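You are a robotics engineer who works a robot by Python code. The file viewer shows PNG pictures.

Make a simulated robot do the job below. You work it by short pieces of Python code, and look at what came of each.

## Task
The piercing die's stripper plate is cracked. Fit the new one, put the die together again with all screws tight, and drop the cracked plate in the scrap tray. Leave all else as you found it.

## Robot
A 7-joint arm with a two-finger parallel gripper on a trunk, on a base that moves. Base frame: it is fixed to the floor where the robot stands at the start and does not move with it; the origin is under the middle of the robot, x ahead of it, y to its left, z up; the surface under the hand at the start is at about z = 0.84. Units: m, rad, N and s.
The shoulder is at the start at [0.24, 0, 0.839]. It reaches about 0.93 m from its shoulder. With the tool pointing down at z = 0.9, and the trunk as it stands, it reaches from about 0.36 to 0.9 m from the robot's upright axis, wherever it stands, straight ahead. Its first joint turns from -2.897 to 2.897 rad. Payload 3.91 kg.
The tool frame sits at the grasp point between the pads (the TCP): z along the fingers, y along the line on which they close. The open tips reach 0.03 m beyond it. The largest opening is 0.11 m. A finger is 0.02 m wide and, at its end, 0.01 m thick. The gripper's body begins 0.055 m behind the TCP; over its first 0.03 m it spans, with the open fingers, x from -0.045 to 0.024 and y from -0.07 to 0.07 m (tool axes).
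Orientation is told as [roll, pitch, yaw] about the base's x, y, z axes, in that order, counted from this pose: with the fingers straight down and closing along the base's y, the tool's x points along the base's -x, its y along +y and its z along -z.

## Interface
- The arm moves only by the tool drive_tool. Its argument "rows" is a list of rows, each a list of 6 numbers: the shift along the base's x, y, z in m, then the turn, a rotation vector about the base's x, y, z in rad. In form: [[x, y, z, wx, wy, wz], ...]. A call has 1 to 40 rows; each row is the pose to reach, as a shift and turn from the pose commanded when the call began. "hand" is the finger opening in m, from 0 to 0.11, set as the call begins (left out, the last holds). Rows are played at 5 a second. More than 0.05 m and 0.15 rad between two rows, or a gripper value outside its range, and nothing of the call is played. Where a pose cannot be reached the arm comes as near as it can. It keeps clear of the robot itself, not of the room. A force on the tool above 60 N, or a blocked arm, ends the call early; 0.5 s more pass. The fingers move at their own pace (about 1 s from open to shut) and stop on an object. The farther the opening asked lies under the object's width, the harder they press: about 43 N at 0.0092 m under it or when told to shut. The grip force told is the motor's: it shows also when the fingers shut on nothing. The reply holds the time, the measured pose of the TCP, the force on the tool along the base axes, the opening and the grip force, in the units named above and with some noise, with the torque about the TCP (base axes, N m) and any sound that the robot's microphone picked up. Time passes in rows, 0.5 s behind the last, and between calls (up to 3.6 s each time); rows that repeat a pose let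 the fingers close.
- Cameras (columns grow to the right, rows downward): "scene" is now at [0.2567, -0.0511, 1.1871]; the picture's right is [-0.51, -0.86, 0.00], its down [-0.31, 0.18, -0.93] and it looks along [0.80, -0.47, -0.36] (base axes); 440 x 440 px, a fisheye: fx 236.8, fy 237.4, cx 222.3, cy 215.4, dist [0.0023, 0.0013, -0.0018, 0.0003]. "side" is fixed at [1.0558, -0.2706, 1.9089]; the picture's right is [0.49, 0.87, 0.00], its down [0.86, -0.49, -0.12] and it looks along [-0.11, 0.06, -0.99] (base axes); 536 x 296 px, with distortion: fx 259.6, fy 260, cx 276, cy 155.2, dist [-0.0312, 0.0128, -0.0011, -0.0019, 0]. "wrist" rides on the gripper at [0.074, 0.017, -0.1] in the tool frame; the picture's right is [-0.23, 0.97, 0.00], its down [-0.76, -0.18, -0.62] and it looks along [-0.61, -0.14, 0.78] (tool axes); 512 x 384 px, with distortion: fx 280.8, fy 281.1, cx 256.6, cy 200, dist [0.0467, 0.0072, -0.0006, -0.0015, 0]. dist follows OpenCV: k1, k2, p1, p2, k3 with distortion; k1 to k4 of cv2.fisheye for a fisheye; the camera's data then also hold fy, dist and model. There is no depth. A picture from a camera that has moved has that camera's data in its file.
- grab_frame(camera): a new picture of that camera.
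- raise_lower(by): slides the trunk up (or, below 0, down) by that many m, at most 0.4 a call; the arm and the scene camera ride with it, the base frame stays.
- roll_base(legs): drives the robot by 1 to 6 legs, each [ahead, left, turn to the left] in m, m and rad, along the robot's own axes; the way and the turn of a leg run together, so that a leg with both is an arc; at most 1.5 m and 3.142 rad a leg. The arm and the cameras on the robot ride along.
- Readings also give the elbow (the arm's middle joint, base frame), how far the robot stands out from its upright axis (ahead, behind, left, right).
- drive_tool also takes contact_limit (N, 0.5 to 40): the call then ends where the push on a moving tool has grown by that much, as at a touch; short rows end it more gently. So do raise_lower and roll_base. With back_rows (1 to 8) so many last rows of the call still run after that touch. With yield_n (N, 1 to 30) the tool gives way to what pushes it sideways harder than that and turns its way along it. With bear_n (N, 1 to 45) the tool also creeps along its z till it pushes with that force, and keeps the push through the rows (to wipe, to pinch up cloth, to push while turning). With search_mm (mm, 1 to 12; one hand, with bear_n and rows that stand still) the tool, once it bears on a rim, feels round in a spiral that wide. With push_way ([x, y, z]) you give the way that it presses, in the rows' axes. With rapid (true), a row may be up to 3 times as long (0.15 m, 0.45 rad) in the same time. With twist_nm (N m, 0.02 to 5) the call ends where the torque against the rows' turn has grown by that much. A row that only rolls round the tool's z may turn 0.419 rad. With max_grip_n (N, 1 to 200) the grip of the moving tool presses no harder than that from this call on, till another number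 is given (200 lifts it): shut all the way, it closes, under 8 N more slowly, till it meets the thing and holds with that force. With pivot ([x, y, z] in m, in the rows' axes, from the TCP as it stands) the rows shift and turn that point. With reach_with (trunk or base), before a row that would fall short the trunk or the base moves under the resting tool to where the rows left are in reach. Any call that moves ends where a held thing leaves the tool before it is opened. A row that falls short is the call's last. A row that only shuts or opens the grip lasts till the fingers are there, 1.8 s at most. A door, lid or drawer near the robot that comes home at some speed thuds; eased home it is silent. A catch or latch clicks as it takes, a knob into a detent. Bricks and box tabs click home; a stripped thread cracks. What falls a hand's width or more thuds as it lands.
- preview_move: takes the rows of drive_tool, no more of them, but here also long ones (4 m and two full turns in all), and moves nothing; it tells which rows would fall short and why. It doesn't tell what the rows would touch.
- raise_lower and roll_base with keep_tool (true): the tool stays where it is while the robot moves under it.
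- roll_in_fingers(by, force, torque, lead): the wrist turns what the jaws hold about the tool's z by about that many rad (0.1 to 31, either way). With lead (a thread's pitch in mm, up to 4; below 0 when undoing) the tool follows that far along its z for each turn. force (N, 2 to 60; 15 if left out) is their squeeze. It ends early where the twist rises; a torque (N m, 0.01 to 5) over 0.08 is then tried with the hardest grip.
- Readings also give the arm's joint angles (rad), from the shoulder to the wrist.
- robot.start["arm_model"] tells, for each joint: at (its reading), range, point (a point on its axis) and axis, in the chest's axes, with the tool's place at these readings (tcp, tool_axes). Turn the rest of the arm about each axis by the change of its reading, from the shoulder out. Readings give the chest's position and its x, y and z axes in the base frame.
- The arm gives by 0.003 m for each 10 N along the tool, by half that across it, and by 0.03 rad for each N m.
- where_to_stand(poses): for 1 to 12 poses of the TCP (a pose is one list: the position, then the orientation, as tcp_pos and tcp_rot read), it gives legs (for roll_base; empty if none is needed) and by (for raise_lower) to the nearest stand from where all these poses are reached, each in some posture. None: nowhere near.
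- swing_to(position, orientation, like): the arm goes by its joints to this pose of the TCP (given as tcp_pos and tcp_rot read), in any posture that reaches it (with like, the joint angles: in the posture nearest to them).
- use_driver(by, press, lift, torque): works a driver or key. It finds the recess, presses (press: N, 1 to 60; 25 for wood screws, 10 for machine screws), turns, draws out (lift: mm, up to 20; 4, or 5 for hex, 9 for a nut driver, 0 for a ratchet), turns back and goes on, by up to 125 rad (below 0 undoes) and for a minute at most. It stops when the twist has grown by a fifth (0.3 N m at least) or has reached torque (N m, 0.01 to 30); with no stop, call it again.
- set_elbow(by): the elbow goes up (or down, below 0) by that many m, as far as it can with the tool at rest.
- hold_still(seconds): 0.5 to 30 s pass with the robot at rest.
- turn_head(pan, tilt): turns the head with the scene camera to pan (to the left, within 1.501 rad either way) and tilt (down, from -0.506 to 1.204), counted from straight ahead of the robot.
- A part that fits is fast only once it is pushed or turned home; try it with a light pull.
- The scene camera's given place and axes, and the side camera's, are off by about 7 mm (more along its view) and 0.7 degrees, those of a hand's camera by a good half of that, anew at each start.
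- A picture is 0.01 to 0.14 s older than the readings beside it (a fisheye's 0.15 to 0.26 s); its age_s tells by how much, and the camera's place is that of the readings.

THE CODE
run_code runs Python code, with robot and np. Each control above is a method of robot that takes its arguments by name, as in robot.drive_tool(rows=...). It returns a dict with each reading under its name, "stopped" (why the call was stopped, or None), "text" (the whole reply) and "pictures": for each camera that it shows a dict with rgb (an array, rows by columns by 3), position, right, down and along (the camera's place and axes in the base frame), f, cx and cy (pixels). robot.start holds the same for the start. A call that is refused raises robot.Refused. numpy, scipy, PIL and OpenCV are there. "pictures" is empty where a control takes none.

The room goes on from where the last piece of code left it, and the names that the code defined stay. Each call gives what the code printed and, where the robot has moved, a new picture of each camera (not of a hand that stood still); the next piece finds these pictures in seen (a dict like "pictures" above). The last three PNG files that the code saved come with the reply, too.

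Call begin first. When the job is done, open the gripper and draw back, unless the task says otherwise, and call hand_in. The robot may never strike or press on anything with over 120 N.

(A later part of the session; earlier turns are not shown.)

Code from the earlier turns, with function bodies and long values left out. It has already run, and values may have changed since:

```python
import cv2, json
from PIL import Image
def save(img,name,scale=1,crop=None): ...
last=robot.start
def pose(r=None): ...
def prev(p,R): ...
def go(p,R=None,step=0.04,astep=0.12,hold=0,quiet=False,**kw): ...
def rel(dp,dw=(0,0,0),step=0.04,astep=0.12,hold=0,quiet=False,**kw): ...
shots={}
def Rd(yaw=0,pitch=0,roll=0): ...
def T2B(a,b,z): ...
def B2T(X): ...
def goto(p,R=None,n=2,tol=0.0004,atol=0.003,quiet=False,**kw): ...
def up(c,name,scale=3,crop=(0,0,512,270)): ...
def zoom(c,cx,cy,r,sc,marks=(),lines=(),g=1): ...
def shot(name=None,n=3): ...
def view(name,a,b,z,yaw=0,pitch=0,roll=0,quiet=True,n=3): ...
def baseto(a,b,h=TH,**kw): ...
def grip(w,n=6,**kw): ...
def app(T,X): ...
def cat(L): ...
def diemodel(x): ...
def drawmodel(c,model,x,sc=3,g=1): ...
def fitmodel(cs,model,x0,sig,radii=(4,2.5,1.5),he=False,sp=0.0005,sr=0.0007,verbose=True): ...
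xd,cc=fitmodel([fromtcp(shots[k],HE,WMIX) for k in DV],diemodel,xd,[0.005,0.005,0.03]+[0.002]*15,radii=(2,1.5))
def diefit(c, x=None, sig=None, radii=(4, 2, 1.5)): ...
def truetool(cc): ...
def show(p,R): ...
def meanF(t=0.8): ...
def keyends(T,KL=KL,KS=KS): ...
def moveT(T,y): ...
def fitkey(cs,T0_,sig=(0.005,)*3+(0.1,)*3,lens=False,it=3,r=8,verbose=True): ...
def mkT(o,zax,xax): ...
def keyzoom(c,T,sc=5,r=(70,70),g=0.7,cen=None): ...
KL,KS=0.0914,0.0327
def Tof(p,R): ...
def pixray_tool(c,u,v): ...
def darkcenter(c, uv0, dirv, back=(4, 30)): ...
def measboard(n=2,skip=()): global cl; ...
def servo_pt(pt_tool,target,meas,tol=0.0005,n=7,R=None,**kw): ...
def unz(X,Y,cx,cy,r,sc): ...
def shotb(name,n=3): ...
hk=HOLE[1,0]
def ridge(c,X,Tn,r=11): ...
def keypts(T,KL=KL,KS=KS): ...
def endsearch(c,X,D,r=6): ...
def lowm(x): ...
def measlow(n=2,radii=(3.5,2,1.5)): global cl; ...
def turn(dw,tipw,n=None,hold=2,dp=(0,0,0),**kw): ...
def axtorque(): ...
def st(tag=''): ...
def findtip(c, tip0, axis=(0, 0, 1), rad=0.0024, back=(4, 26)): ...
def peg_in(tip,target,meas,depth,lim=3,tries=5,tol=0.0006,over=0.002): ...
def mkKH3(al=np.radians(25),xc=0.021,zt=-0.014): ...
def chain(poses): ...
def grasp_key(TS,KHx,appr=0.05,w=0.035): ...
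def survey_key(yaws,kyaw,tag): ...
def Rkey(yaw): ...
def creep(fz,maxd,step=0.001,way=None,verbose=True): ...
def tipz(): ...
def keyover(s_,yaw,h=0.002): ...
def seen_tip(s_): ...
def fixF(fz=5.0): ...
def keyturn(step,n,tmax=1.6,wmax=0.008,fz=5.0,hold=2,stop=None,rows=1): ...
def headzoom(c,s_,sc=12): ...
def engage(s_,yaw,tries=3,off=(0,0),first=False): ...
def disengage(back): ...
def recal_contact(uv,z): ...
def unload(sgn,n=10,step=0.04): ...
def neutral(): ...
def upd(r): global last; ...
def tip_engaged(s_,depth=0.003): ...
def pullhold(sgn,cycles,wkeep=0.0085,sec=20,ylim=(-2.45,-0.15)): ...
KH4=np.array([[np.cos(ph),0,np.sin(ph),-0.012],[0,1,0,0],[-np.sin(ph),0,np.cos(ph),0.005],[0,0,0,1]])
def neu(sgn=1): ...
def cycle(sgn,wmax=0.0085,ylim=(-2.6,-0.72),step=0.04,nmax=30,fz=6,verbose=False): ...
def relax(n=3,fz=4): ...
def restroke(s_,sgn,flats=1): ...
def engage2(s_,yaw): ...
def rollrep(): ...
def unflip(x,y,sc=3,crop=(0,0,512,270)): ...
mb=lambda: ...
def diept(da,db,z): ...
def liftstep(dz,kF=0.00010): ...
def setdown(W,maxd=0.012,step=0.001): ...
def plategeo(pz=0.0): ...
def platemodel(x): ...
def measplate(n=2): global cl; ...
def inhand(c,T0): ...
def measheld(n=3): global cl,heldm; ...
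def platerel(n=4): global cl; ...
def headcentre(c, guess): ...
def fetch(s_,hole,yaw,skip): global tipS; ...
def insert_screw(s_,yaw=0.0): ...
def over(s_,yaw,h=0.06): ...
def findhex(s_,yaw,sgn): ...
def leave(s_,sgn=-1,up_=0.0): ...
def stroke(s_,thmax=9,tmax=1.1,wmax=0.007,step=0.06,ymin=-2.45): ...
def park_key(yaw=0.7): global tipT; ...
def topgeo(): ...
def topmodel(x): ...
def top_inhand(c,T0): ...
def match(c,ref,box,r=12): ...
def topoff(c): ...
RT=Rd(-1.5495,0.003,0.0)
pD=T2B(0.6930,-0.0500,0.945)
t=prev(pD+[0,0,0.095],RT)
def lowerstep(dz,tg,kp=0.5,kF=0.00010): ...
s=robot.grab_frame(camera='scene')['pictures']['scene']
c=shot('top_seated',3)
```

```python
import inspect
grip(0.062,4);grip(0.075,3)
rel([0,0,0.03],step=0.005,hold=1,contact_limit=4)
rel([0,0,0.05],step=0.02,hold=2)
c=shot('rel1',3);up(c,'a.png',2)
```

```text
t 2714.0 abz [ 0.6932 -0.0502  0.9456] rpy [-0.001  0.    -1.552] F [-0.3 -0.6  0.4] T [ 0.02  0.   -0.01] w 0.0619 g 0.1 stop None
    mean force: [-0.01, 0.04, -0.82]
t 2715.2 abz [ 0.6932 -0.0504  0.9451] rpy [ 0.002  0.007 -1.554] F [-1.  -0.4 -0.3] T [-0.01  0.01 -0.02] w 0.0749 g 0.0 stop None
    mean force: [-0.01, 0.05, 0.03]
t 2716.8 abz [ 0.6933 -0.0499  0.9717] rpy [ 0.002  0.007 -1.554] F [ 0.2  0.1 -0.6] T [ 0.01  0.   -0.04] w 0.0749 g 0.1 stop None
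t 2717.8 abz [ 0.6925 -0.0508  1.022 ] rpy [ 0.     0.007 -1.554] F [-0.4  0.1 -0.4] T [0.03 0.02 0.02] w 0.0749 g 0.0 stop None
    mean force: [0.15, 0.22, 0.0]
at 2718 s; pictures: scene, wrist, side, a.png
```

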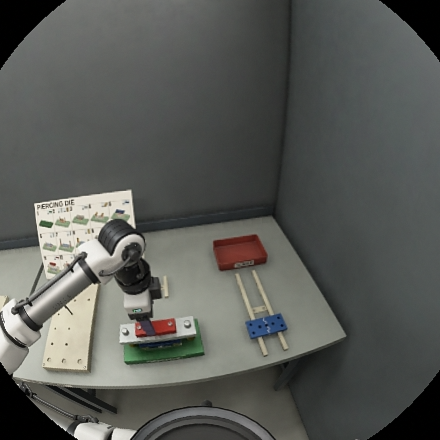

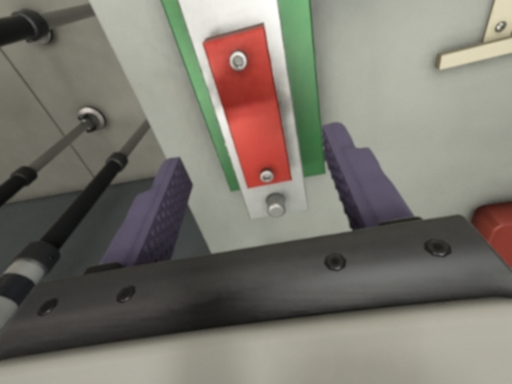

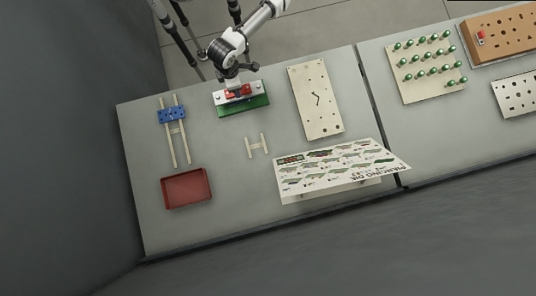

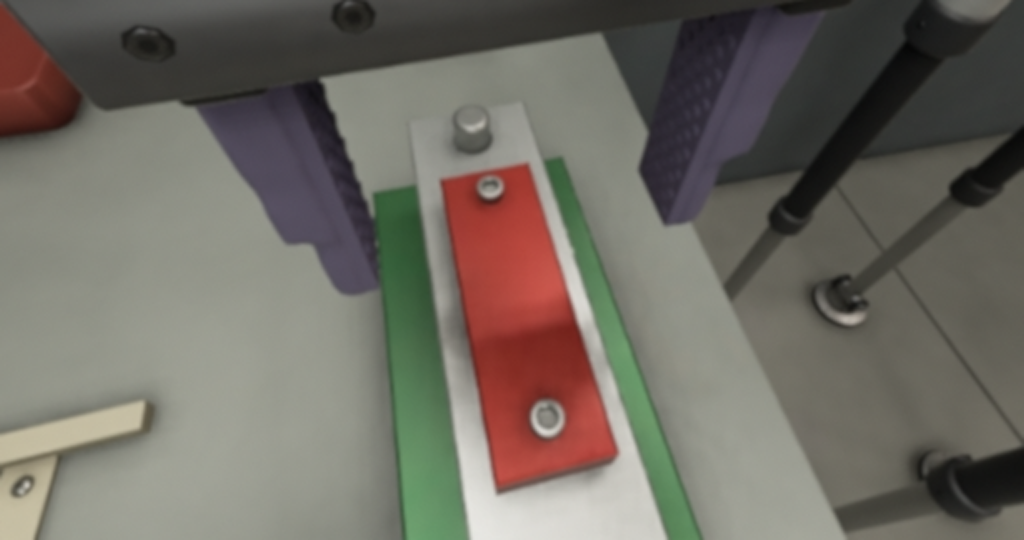

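```python
print([k for k in shots.keys() if isinstance(k,str)])
for k in [k for k in shots.keys() if isinstance(k,str)][:40]:
    c=shots[k]
    try:
        print(k,np.round(show(*truetool(c)),3))
    except Exception as e: print(k,e)
```

```text
['die0', 'chk', 'top_grip0', 'top_grip1', 'top_tray', 'top_tray1', 'top_tray2', 'kg0', 'kg1', 'kg2', 'kg3', 'ki0', 'ki2', 'tmp', 'k2g', 'k2h', 'preL', 'k3h', 'loadedR', 'rollL1', 'parkL', 'parkL2', 'parkR', 'old_grip', 'old_inhand', 'new1', 'new2', 'new_inhand', 'chk1', 'chk2', 'tt1', 'tt2', 'top_inhand2', 'top_seated', 'rel1']
die0 [ 0.691 -0.046  1.042 -0.003  0.004 -0.004]
chk [ 0.815 -0.157  1.13   0.005  0.006 -0.008]
top_grip0 [ 0.692 -0.051  0.945 -0.001  0.004 -1.565]
top_grip1 [ 0.692 -0.05   0.95   0.001  0.003 -1.565]
top_tray [ 1.    -0.339  0.91  -0.     0.003  0.001]
top_tray1 [ 0.999 -0.339  0.91  -0.     0.003  0.001]
top_tray2 [ 0.999 -0.341  0.975 -0.001 -0.005  0.002]
kg0 [ 0.888 -0.062  0.895 -0.005  0.782 -1.544]
kg1 [ 0.887 -0.06   0.875 -0.005  0.782 -1.544]
kg2 [ 0.887 -0.06   0.875  0.009  0.781 -1.536]
kg3 [ 0.886 -0.06   0.976  0.002  0.789 -1.543]
ki0 [ 0.786  0.247  0.954  0.002 -0.784  0.002]
ki2 [ 0.783  0.249  0.929  0.005 -0.782 -0.001]
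tmp [ 0.692 -0.052  0.981  0.001  0.007 -1.549]
k2g [0.808 0.261 0.949 0.019 0.093 1.568]
k2h [0.807 0.263 0.993 0.017 0.093 1.569]
preL [ 0.678 -0.01   1.007  0.004 -0.004 -1.575]
k3h [ 0.794  0.237  0.961  0.004 -0.456  0.837]
loadedR [ 0.666 -0.084  0.979 -0.019 -0.425 -0.554]
rollL1 [ 0.678 -0.008  0.93  -0.002 -0.005  0.018]
parkL [ 0.75   0.307  0.914 -0.001 -0.006 -0.001]
parkL2 [ 0.75   0.305  0.934 -0.001 -0.006 -0.001]
parkR [ 0.75   0.25   0.912 -0.005  0.004 -0.802]
old_grip [ 0.692 -0.05   0.923 -0.004 -0.003 -1.546]
old_inhand [ 0.672 -0.352  1.01   0.004 -0.002 -1.568]
new1 [ 0.819 -0.349  0.98  -0.004 -0.002 -1.57 ]
new2 [ 0.819 -0.354  0.929  0.005 -0.003 -1.57 ]
new_inhand [ 0.82  -0.351  0.958  0.002 -0.003 -1.562]
chk1 [ 0.664  0.008  1.048  0.001 -0.843 -1.198]
chk2 [ 0.628 -0.01   1.049 -0.001 -0.841 -0.68 ]
tt1 [ 1.    -0.339  0.997  0.    -0.003 -0.002]
tt2 [ 1.    -0.337  0.957 -0.    -0.005 -0.002]
top_inhand2 [ 1.001 -0.337  1.025  0.    -0.001  0.007]
top_seated [ 0.692 -0.05   0.945  0.001 -0.    -1.552]
rel1 [ 0.692 -0.05   1.022  0.     0.007 -1.553]
at 2718 s; pictures: none, as the robot has not moved
```

```python
rel([0,0,0.02],quiet=True)
c=view('die_end0',0.691,-0.046,1.042,0.0,0.0)
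A=np.vstack([shots['die0']['rgb'][:270][::-1,::-1],c['rgb'][:270][::-1,::-1]])
save(A.copy(),'a.png',2.2)
print([k for k in shots.keys() if not isinstance(k,str)][:80])
import os;print(sorted(os.listdir('.'))[:80])
```

```text
[('sheet', 0.2, 0.25), ('sheet', 0.5, 0.25), ('sheet', 0.8, 0.25), ('sheet', 0.8, 0.54), ('sheet', 0.5, 0.54), ('sheet', 0.2, 0.54), ('sheet', 0.2, 0.8), ('sheet', 0.5, 0.8), ('sheet', 0.78, 0.8), ('board', 0), ('board', 1), ('board', 2), ('board', 3), ('board', 4), ('board', 5), ('board', 6), ('board', 7), ('board', 8), ('board', 9), ('board', 10), ('board', 11), ('board', 12), ('board', 13), ('die', 0), ('die', 1), ('die', 2), ('die', 3), ('die', 4), ('die', 5), ('die', 6), ('die', 7), ('die', 8), ('die', 9), ('rail', 0), ('rail', 1), ('rail', 2), ('key', 0), ('key', 1), ('key', 2), ('new', 0), ('new', 1), ('new', 2), ('new', 3), ('new', 4), ('new', 5), ('new', 6), ('newr', 0), ('newr', 1), ('tray', 0), ('tray', 1), ('D', 0), ('D', 1), ('D', 2), ('D', 3), ('D', 4), ('D', 5), ('D', 6), ('D', 7), ('D', 8), ('lift', 0), ('lift', 1), ('lift', 2), ('lift', 3), ('lift', 4), ('lift', 5), ('lift', 6), ('lift', 7), ('lift', 8), ('E', 0), ('E', 1), ('E', 2), ('E', 3), ('E', 4), ('E', 5), ('E', 6), ('E', 7), ('E', 8), ('K', 0), ('K', 1), ('K', 2)]
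['.link', '.mark', '.new', '.shown', 'a.png', 'b.png', 'c.png', 'now.json', 'pics', 'printed.txt', 's0.png', 's1.png', 's2.png']
at 2722 s; pictures: scene, wrist, side, a.png
```

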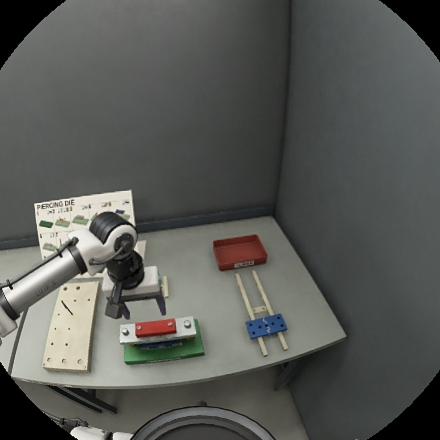

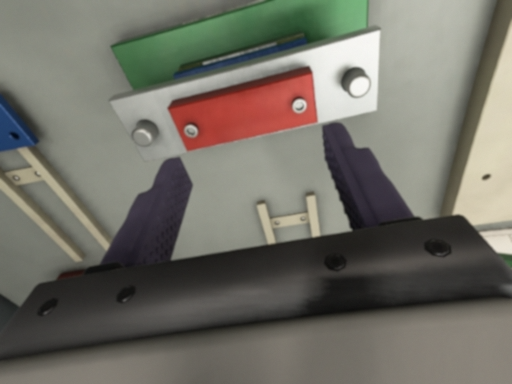

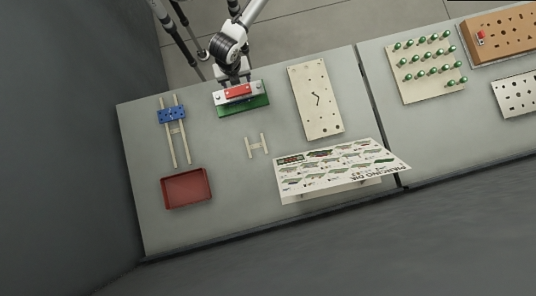

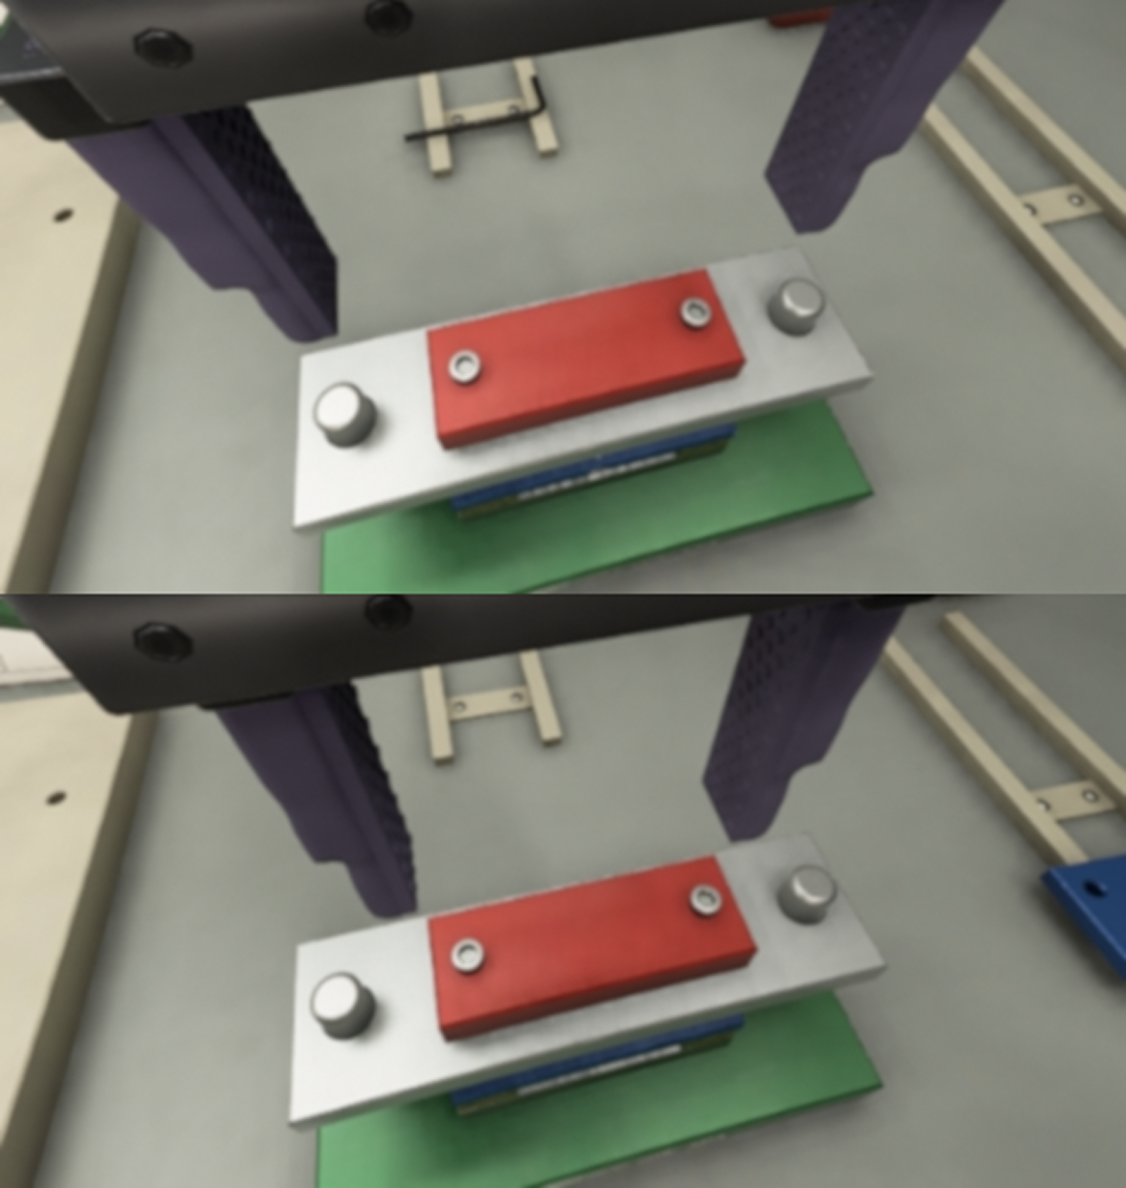

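```python
ks=[k for k in shots if isinstance(k,tuple) and k[0]=='sheet']
rows=[]
for j,yy in enumerate((0.25,0.54,0.8)):
    kk=sorted([k for k in ks if k[2]==yy],key=lambda k:k[1])
    ims=[shots[k]['rgb'][:270][::-1,::-1] for k in kk]
    save(np.vstack(ims).copy(),'abc'[j]+'.png',2)
```

```text
at 2722 s; pictures: a.png, b.png, c.png
```

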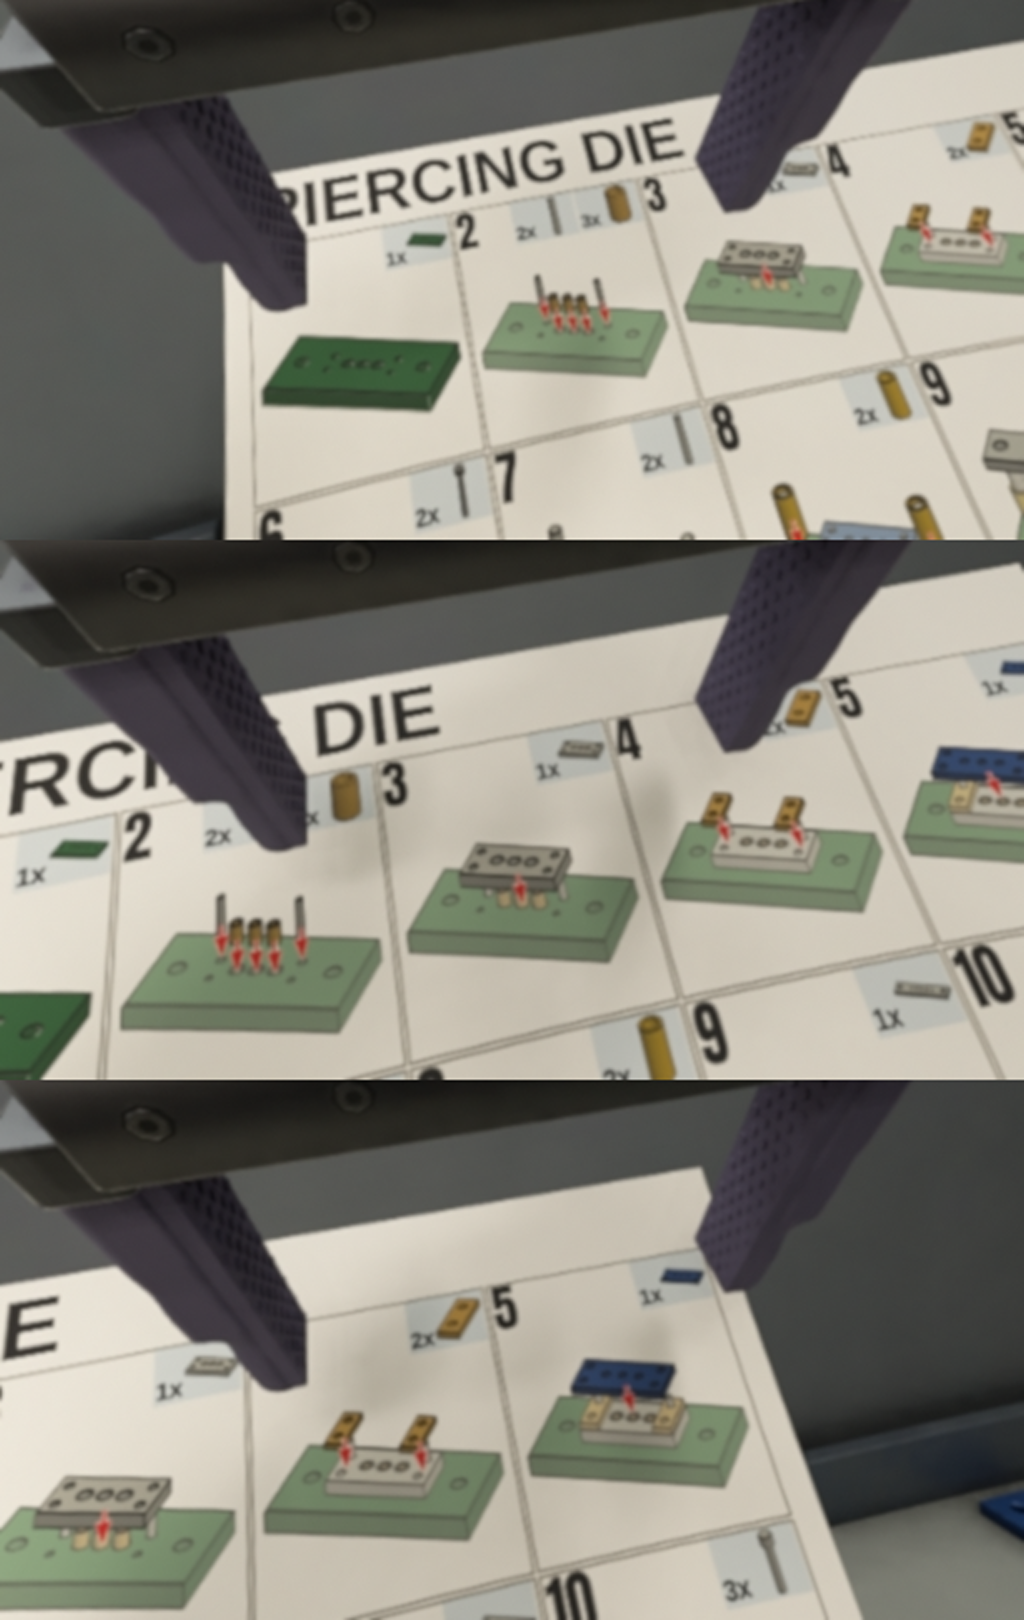

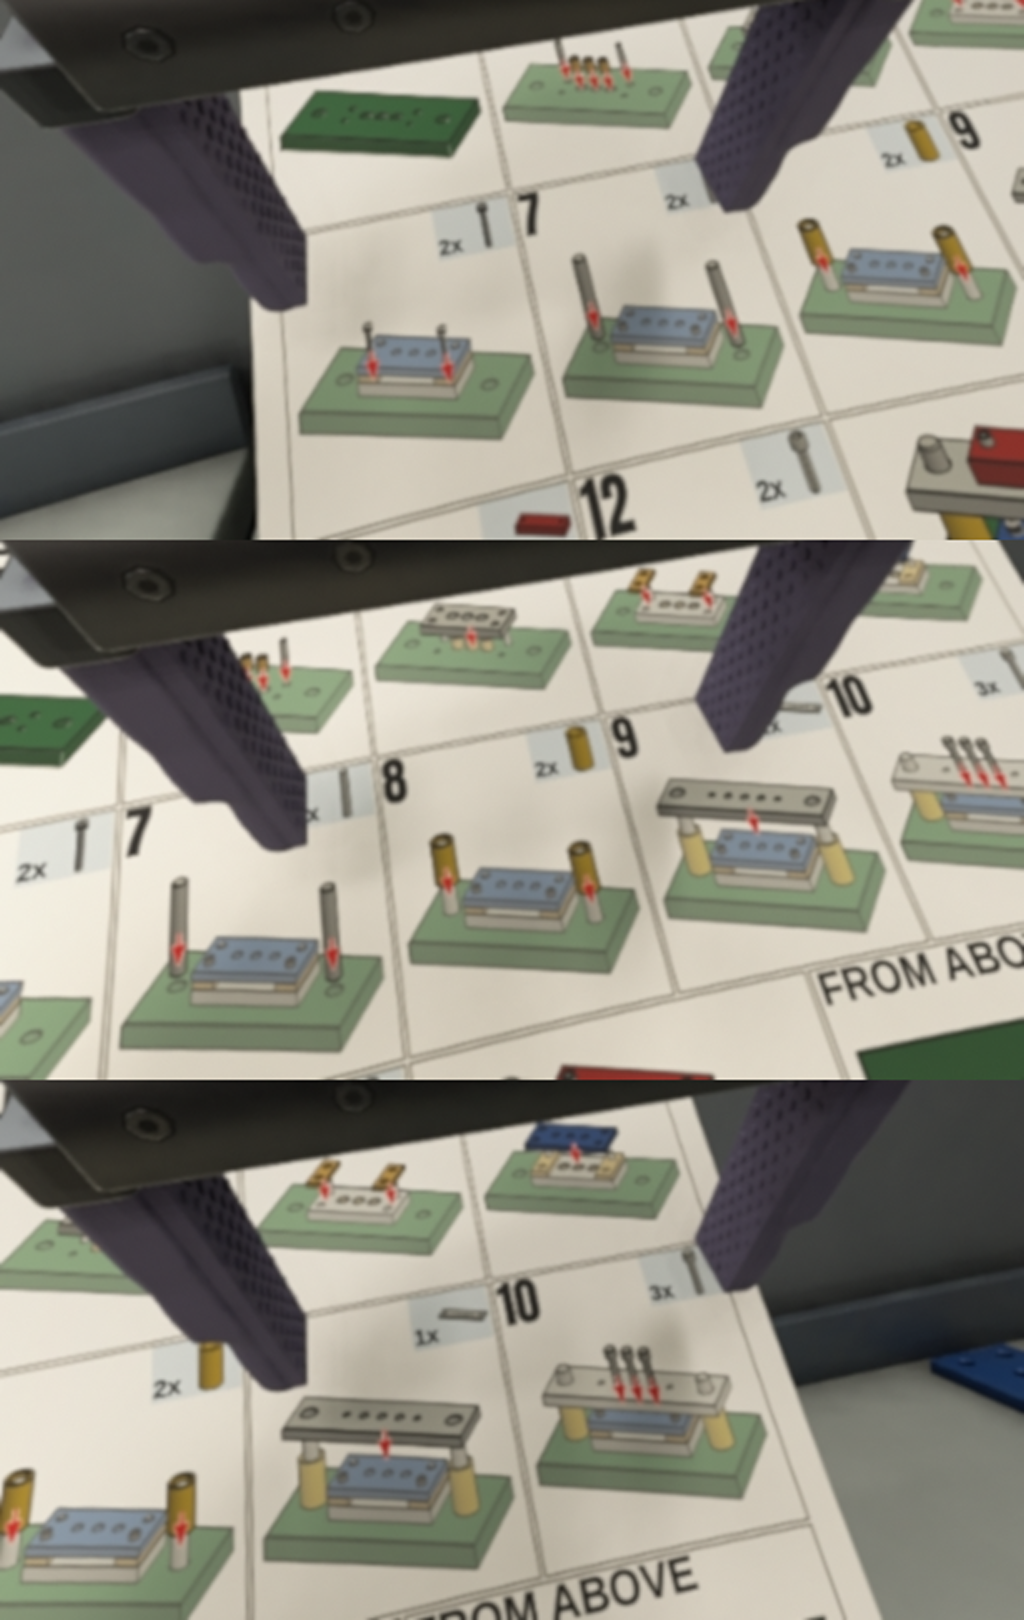

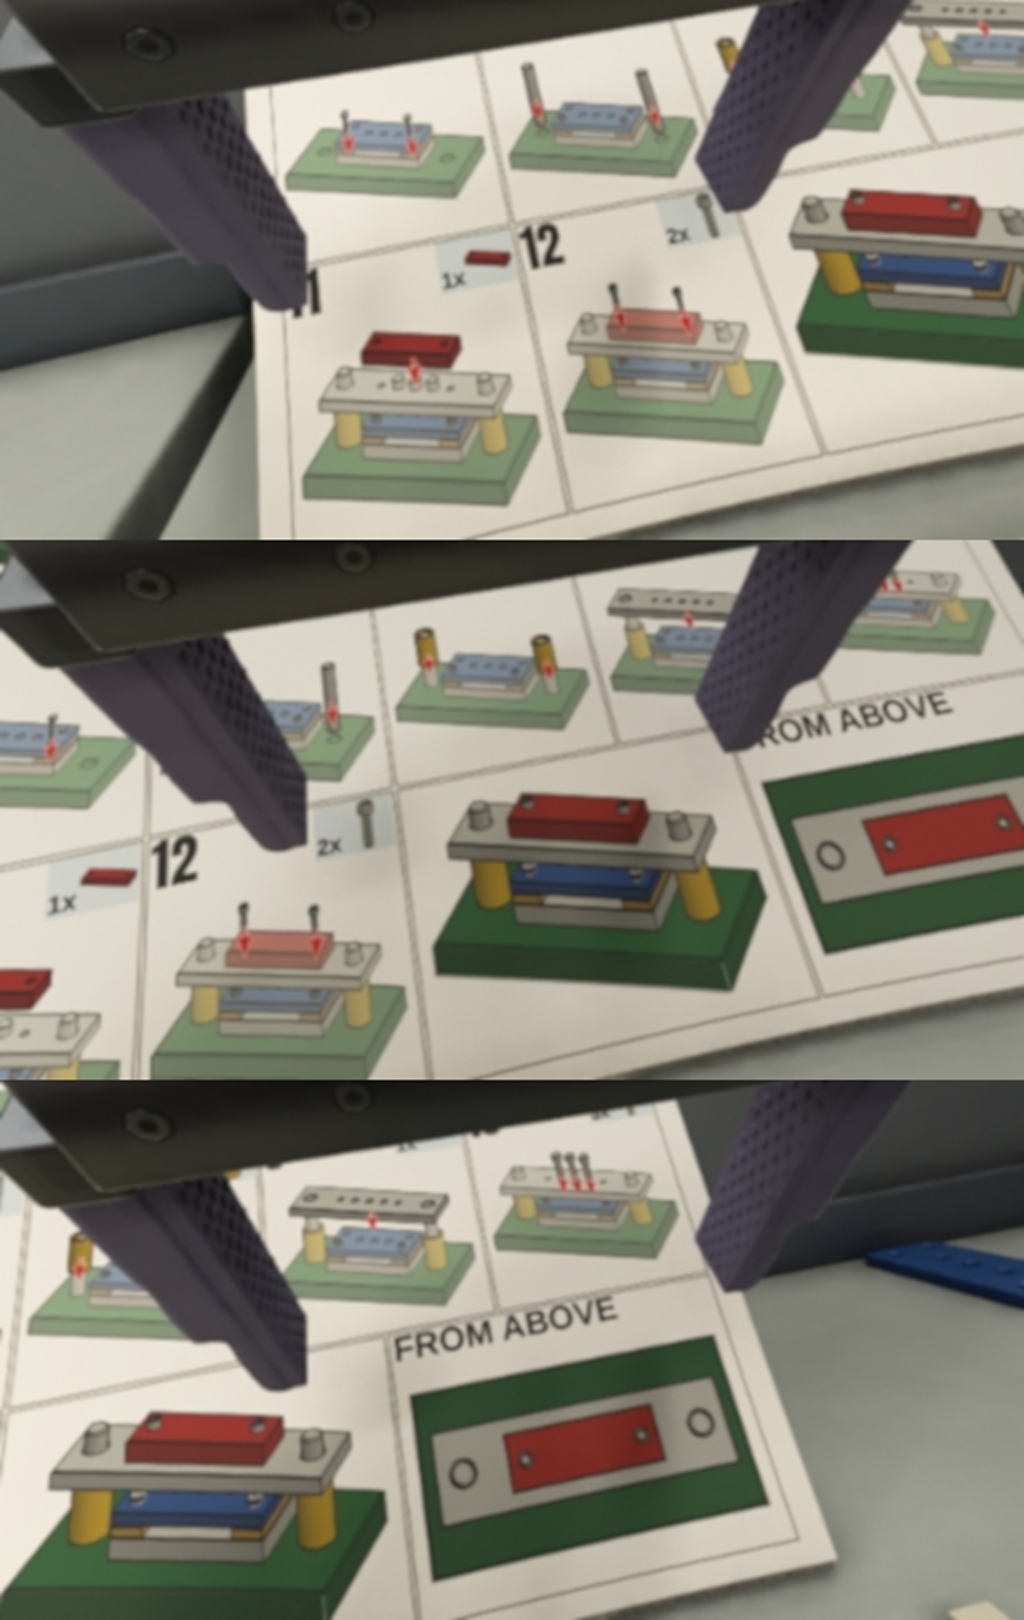

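```python
c1=shots[('sheet',0.78,0.8)];c2=shots[('sheet',0.5,0.8)]
z1=zoom(c1,512-100,270-185,(70,40),7)[::-1,::-1]
z2=zoom(c2,512-290,270-148,(70,40),7)[::-1,::-1]
Image.fromarray(np.vstack([z1,z2])).save('a.png')
print([ (k,np.round(show(*truetool(shots[k])),3)) for k in shots if isinstance(k,tuple) and k[0]=='die'])
```

```text
[(('die', 0), array([ 0.69 , -0.045,  1.022,  0.009,  0.003,  0.004])), (('die', 1), array([ 0.66 , -0.047,  1.035,  0.002,  0.002,  0.703])), (('die', 2), array([ 0.661, -0.047,  1.029, -0.002,  0.006, -0.902])), (('die', 3), array([ 0.698, -0.048,  1.04 ,  0.009,  0.003, -1.699])), (('die', 4), array([ 0.698, -0.045,  1.039, -0.   ,  0.009, -2.898])), (('die', 5), array([ 0.699, -0.048,  1.04 ,  0.005,  0.007, -1.308])), (('die', 6), array([ 0.641, -0.047,  1.019,  0.001, -0.304, -0.001])), (('die', 7), array([ 0.597, -0.047,  0.944,  0.002, -0.493,  0.007])), (('die', 8), array([ 0.601, -0.046,  0.913,  0.004, -0.448, -0.005])), (('die', 9), array([ 0.661, -0.046,  1.049,  0.001,  0.003,  0.003]))]
at 2722 s; pictures: a.png
```

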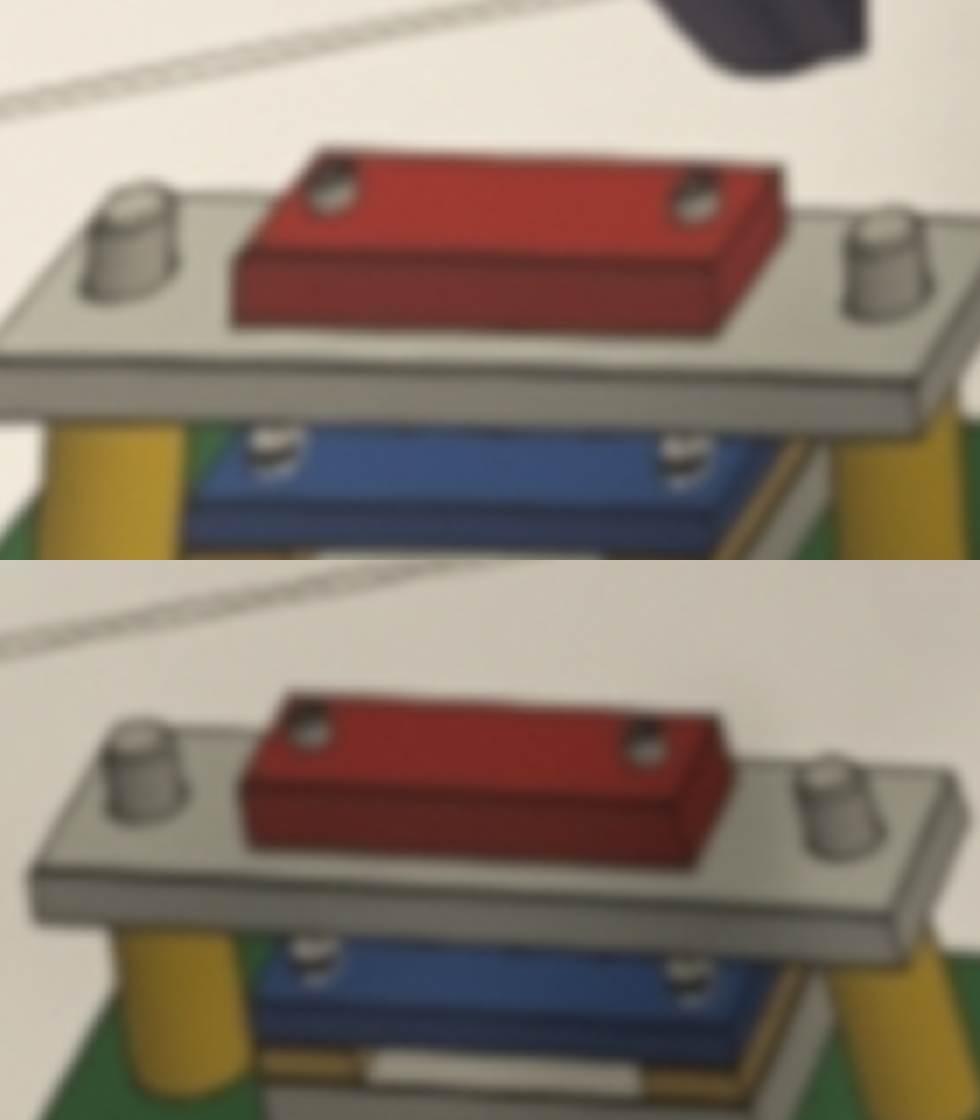

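```python
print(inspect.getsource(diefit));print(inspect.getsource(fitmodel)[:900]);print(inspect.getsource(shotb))
ks=[]
for i,(a,b,z,yw,pt) in enumerate([(0.66,-0.047,1.035,0.7,0),(0.66,-0.047,1.03,-0.9,0),(0.698,-0.048,1.04,-1.6,0),(0.641,-0.047,1.03,0,-0.3)]):
    if view(('F',i),a,b,z,yw,pt) is not None: ks.append(('F',i))
print(ks)
```

```text
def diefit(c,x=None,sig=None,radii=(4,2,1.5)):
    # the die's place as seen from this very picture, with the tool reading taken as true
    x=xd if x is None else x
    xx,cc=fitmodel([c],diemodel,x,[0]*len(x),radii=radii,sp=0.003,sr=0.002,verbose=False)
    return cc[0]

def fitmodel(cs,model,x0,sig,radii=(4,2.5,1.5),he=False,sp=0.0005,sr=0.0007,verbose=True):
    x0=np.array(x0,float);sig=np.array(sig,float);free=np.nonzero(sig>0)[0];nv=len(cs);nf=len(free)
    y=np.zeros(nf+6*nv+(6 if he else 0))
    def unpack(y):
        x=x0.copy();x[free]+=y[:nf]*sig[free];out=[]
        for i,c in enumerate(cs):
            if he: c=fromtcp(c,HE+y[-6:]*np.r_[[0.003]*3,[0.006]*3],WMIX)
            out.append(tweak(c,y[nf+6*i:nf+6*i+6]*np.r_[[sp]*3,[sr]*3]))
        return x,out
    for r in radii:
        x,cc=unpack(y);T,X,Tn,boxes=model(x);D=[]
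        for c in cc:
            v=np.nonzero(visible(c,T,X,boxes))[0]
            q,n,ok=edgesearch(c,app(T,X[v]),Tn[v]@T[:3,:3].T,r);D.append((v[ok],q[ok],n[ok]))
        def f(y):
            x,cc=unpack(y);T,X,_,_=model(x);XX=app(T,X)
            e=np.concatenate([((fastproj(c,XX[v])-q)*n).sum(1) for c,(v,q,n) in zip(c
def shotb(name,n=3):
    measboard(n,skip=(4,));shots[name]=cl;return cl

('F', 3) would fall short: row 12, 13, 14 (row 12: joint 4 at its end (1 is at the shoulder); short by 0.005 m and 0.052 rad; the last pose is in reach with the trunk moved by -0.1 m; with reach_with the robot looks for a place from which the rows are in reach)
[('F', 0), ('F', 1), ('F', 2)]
at 2729 s; pictures: scene, wrist, side
```

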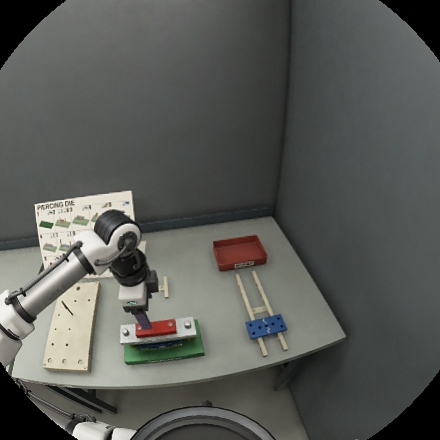

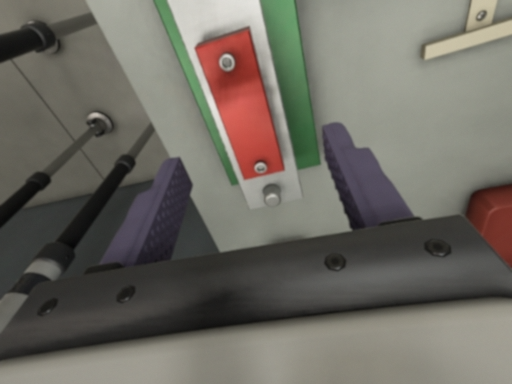

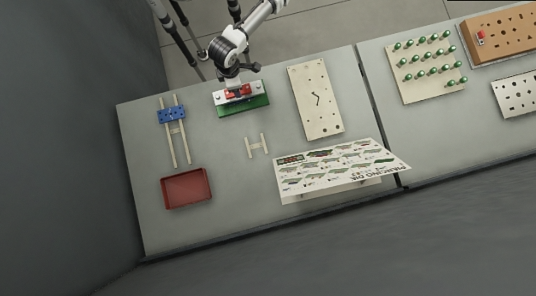

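```python
xd0=xd.copy();x0=xd.copy();x0[2]=0.019
sig=np.zeros(18);sig[[0,1]]=0.002;sig[2]=0.02;sig[[5,8,10,13,17]]=0.002
xdn,cc=fitmodel([shots[k] for k in ks+['die_end0']],diemodel,x0,sig,sp=0.0008,sr=0.001)
print(np.round((xdn-xd0)*1000,2))
xdo,cc0=fitmodel([shots[k] for k in [('die',1),('die',2),('die',3),'die0']],diemodel,xd0,sig,sp=0.0008,sr=0.001)
print(np.round((xdo-xd0)*1000,2))
Image.fromarray(np.vstack([drawmodel(c,diemodel,xdn,2) for c in (cc[0],cc[3])])).save('a.png')
go(T2B(0.74,-0.03,1.08),Rd(0),quiet=True)
baseto(0.0545,-0.075)
```

```text
fit [ 0.6928 -0.0511  0.0166  0.0274  0.0995  0.9284  0.0174  0.0518  0.9467  0.0401  0.9525  0.0048  0.0823  0.9431  0.0065  0.0541  0.1087  0.8667] n [242, 223, 256, 255] cost/pt 0.173
[ 0.15 -0.92 14.36  0.    0.   -0.13  0.    0.   -0.27  0.   -0.24  0.    0.   -0.75  0.    0.    0.   -0.78]
Traceback (most recent call last):
  File "code193", line 5, in <module>
    xdo,cc0=fitmodel([shots[k] for k in [('die',1),('die',2),('die',3),'die0']],diemodel,xd0,sig,sp=0.0008,sr=0.001)
            ~~~~~~~~^^^^^^^^^^^^^^^^^^^^^^^^^^^^^^^^^^^^^^^^^^^^^^^^^^^^^^^^^^^^^^^^^^^^^^^^^^^^^^^^^^^^^^^^^^^^^^^^
  File "code40", line 80, in fitmodel
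    v=np.nonzero(visible(c,T,X,boxes))[0]
                 ~~~~~~~^^^^^^^^^^^^^
  File "code40", line 60, in visible
    o=T[:3,:3].T@(np.array(c['position'])-T[:3,3]);v=gripvis(c,app(T,X))
                                                     ~~~~~~~^^^^^^^^^^^^
  File "code40", line 19, in gripvis
    p,R=c['tcp'];o=R.T@(np.array(c['position'])-p);Y=(X-p)@R;w=c.get('width',0.11)/2
        ~^^^^^^^
KeyError: 'tcp'
at 2729 s; pictures: none, as the robot has not moved
```

```python
xd=xdn.copy()
go(T2B(0.74,-0.03,1.08),Rd(0),quiet=True)
baseto(0.0545,-0.075)
go(T2B(0.79,0.22,1.08),Rd(0),quiet=True)
ks_=[]
for i,yw in enumerate((-0.9,0.0,0.8)):
    if view('tmp',hk[0]-0.005,hk[1]-0.005,1.02,yw,0,n=1) is not None:
        shotb(('S9',i));ks_.append(('S9',i));print('   seen-read',np.round(B2T(truetool(cl)[0]-pose()[0])*1000,1),cl['nfit'])
cor=T2B(0.7995,0.2444,0.9466);tp=T2B(0.8069,0.2493,0.8557);zax=(tp-cor)/np.linalg.norm(tp-cor)
TS9=fitkey([shots[k] for k in ks_],mkT(cor,zax,T2B(np.cos(-2.4),np.sin(-2.4),0)),sig=(0.002,)*3+(0.03,)*3,r=6)
Image.fromarray(np.hstack([keyzoom(shots[k],TS9,2.5,(60,80)) for k in ks_])).save('a.png')
```

```text
time_s: 2733.9
tcp_pos: [0.6567, -0.1367, 1.0797]
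tcp_rot: [0.0, 0.004, -0.247]
contact_force: [0.5, -1.1, -0.2]
torque: [0.0, -0.01, -0.02]
width: 0.0749
grip_force: 0.1
joint angles: [-1.393, 1.901, 1.36, 2.11, -1.962, -1.576, -0.759]
elbow: [0.435, 0.1526, 1.2681]
trunk travel left (down, up): [-0.662, 0.02]
robot x, y, heading: [0.0318, -0.0854, -0.249]
stands out: [0.67, 0.34, 0.403, 0.34]
chest position: [0.1692, -0.1172, 1.1469]
chest axes: [[0.9682, -0.2502, -0.0003], [0.2502, 0.9682, 0.0002], [0.0002, -0.0003, 1.0]]
head pan, tilt: [-0.201, 0.602]
base in table frame [ 0.052  -0.0748  0.    ] 0.0023274122871834724
   seen-read [ 1.6 -0.2  0.1] 6
   seen-read [-0.2  0.   0.1] 5
   seen-read [ 0.5  1.1 -1.4] 7
key corner [0.7995 0.2444 0.9468] long [ 0.0885  0.0396 -0.9953] short [-0.7652 -0.637  -0.0934] len 0.0914 0.0327 n [(42, 1), (42, 1), (27, 1)] w [4.9 5.  5.7] cost 0.16
at 2742 s; pictures: scene, wrist, side, a.png
```

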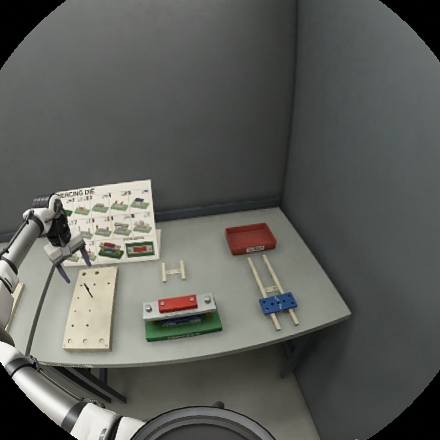

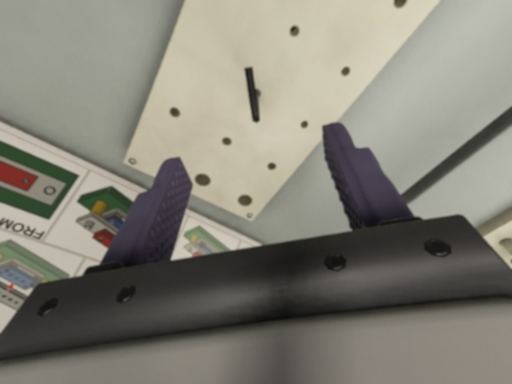

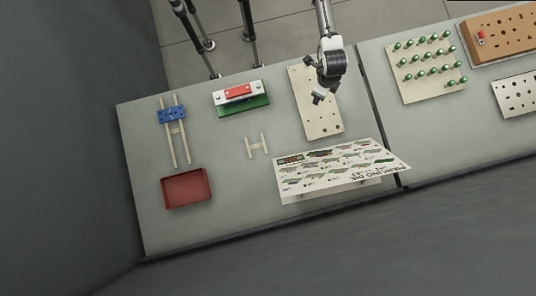

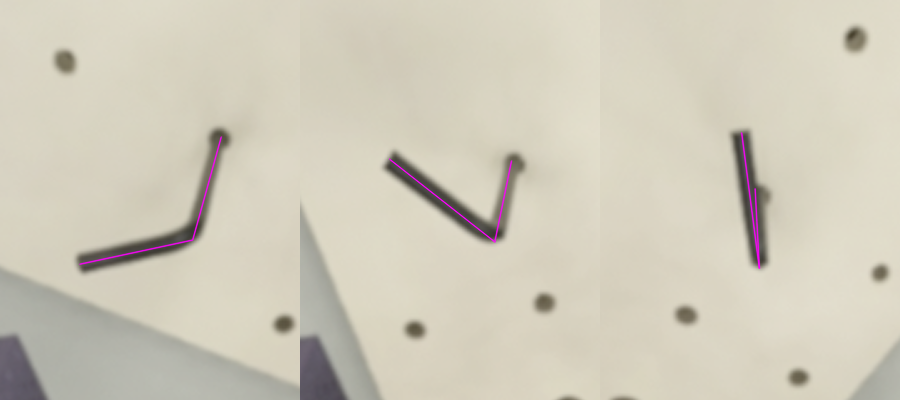

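```python
KHm=grasp_key(TS9,KH4)
print(np.round(KHm,4));st()
c=shot('tmp',4)
tip0=app(KHm,np.array([[0,0,KL]]))[0];print(tip0,KHm[:3,2])
print(findtip(c,tip0,KHm[:3,2]))
up(c,'a.png',4,(100,0,360,200))
```

```text
[ 0.7911  0.2371  0.9401 -0.0437 -0.9309  0.7268] every row is in reach
   servo err mm [-0.03 -1.11  0.49] mrad [ 0.4 -5.  -4.4]
   servo err mm [-0.11  0.21  1.63] mrad [ 0.8 -5.3 -5.1]
   servo err mm [1.1  0.04 0.17] mrad [ 1.1 -5.1 -4.9]
   servo err mm [-0.41 -0.88 -0.78] mrad [ 0.8 -5.1 -5.3]
   servo err mm [-0.35 -0.85 -0.73] mrad [ 0.8 -5.1 -5.3]
   servo err mm [-1.32  0.24  0.14] mrad [ 2.2 -5.6 -5. ]
t 2752.8 abz [0.7925 0.2375 0.9412] rpy [-0.042 -0.926  0.731] F [-0.5 -0.2 -0.4] T [ 0.01 -0.02  0.02] w 0.0117 g 0.0 stop None
    mean force: [0.03, -0.13, -0.3]
t 2754.6 abz [0.7919 0.2383 0.9415] rpy [-0.03  -0.929  0.724] F [-1.3  3.   0.6] T [0.16 0.12 0.07] w 0.0045 g 43.2 stop None
    mean force: [-0.74, 1.81, 0.35]
t 2756.5 abz [0.7902 0.2339 0.955 ] rpy [-0.041 -0.928  0.732] F [ 0.2  0.9 -0.1] T [-0.03 -0.01  0.05] w 0.0043 g 42.9 stop None
[[ 0.6717  0.0029  0.7408 -0.0115]
 [ 0.0066  0.9999 -0.0099 -0.    ]
 [-0.7408  0.0115  0.6716  0.0038]
 [ 0.      0.      0.      1.    ]]
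 abz [0.7896 0.2356 0.9692] rpy [-0.042 -0.927  0.731] F [-0.1 -0.3 -0. ] T [-0.01 -0.02  0.01] Tz 0.01 w 0.0043 g 42.8 
[ 0.0562 -0.0009  0.0651] [ 0.7408 -0.0099  0.6716]
(array([0.0587, 0.0004, 0.0624]), array([225.6182,  21.9713]), np.float64(9.496867392212152))
at 2758 s; pictures: scene, wrist, side, a.png
```

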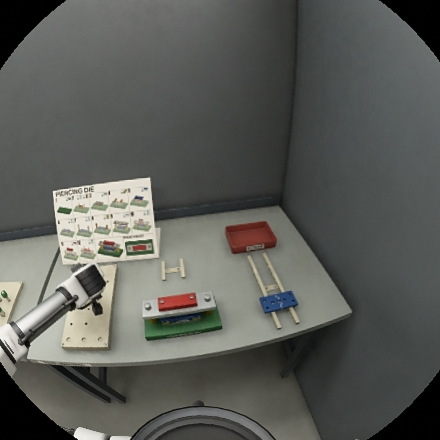

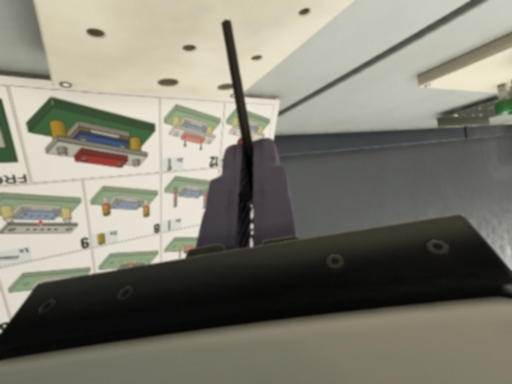

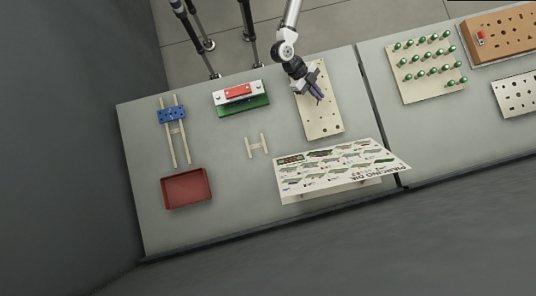

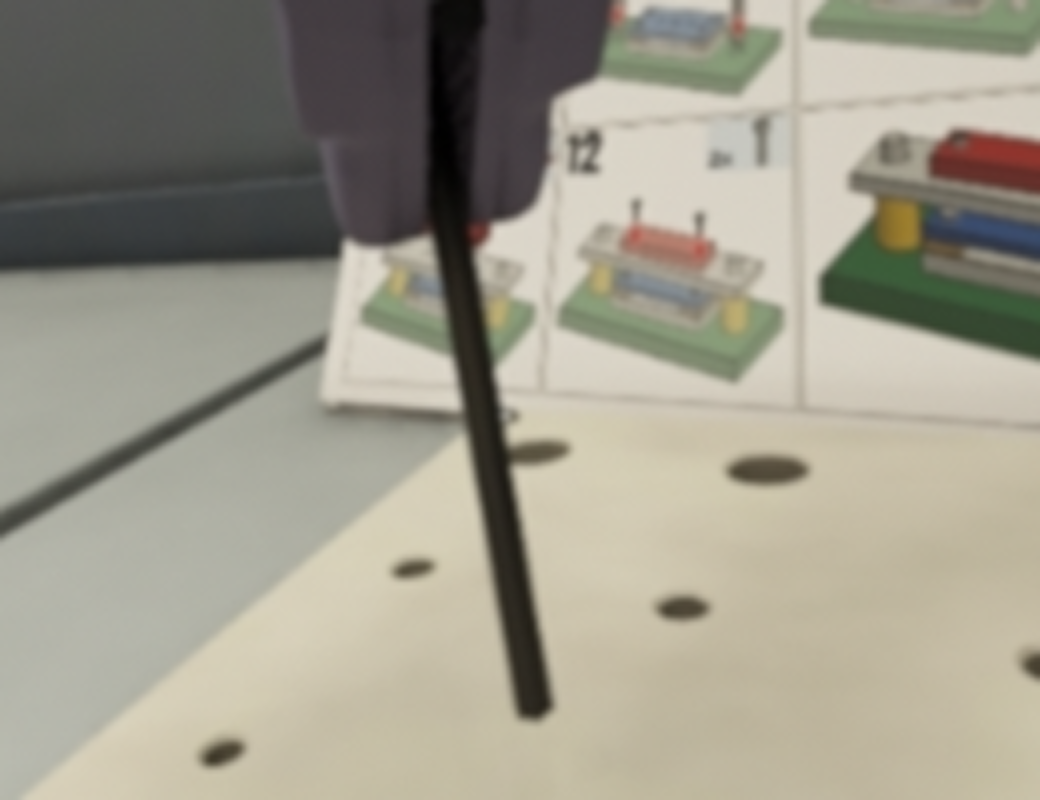

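```python
kaxT=np.array([0.743,0,0.6693]);tipT=np.array([0.0582,-0.0001,0.067])
rel([0,0,0.09],quiet=True)
R=Rkey(-1.0);p=T2B(0.78,0.12,1.01)-R@tipT;print(prev(p,R));go(p,R,quiet=True)
p=T2B(xd[0],xd[1],0.975)-R@tipT;t=prev(p,R);print(t);assert 'every row' in t
go(p,R,hold=2,quiet=True)
go(T2B(xd[0],xd[1],0.955)-R@tipT,R,step=0.01,hold=3,contact_limit=5)
c=shot('tmp',3);up(c,'a.png',4,(100,0,360,200));print(findtip(c,tipT,kaxT))
```

```text
every row is in reach
every row is in reach
t 2765.3 abz [ 0.6867 -0.0432  1.0439] rpy [-0.008 -0.835 -1.004] F [-0.3 -0.5  1.1] T [ 0.    0.   -0.02] w 0.0043 g 42.7 stop None
    mean force: [-0.11, -0.05, -0.26]
(array([ 0.0586, -0.0008,  0.0665]), array([224.0449,  21.5781]), np.float64(9.32267489656806))
at 2765 s; pictures: scene, wrist, side, a.png
```

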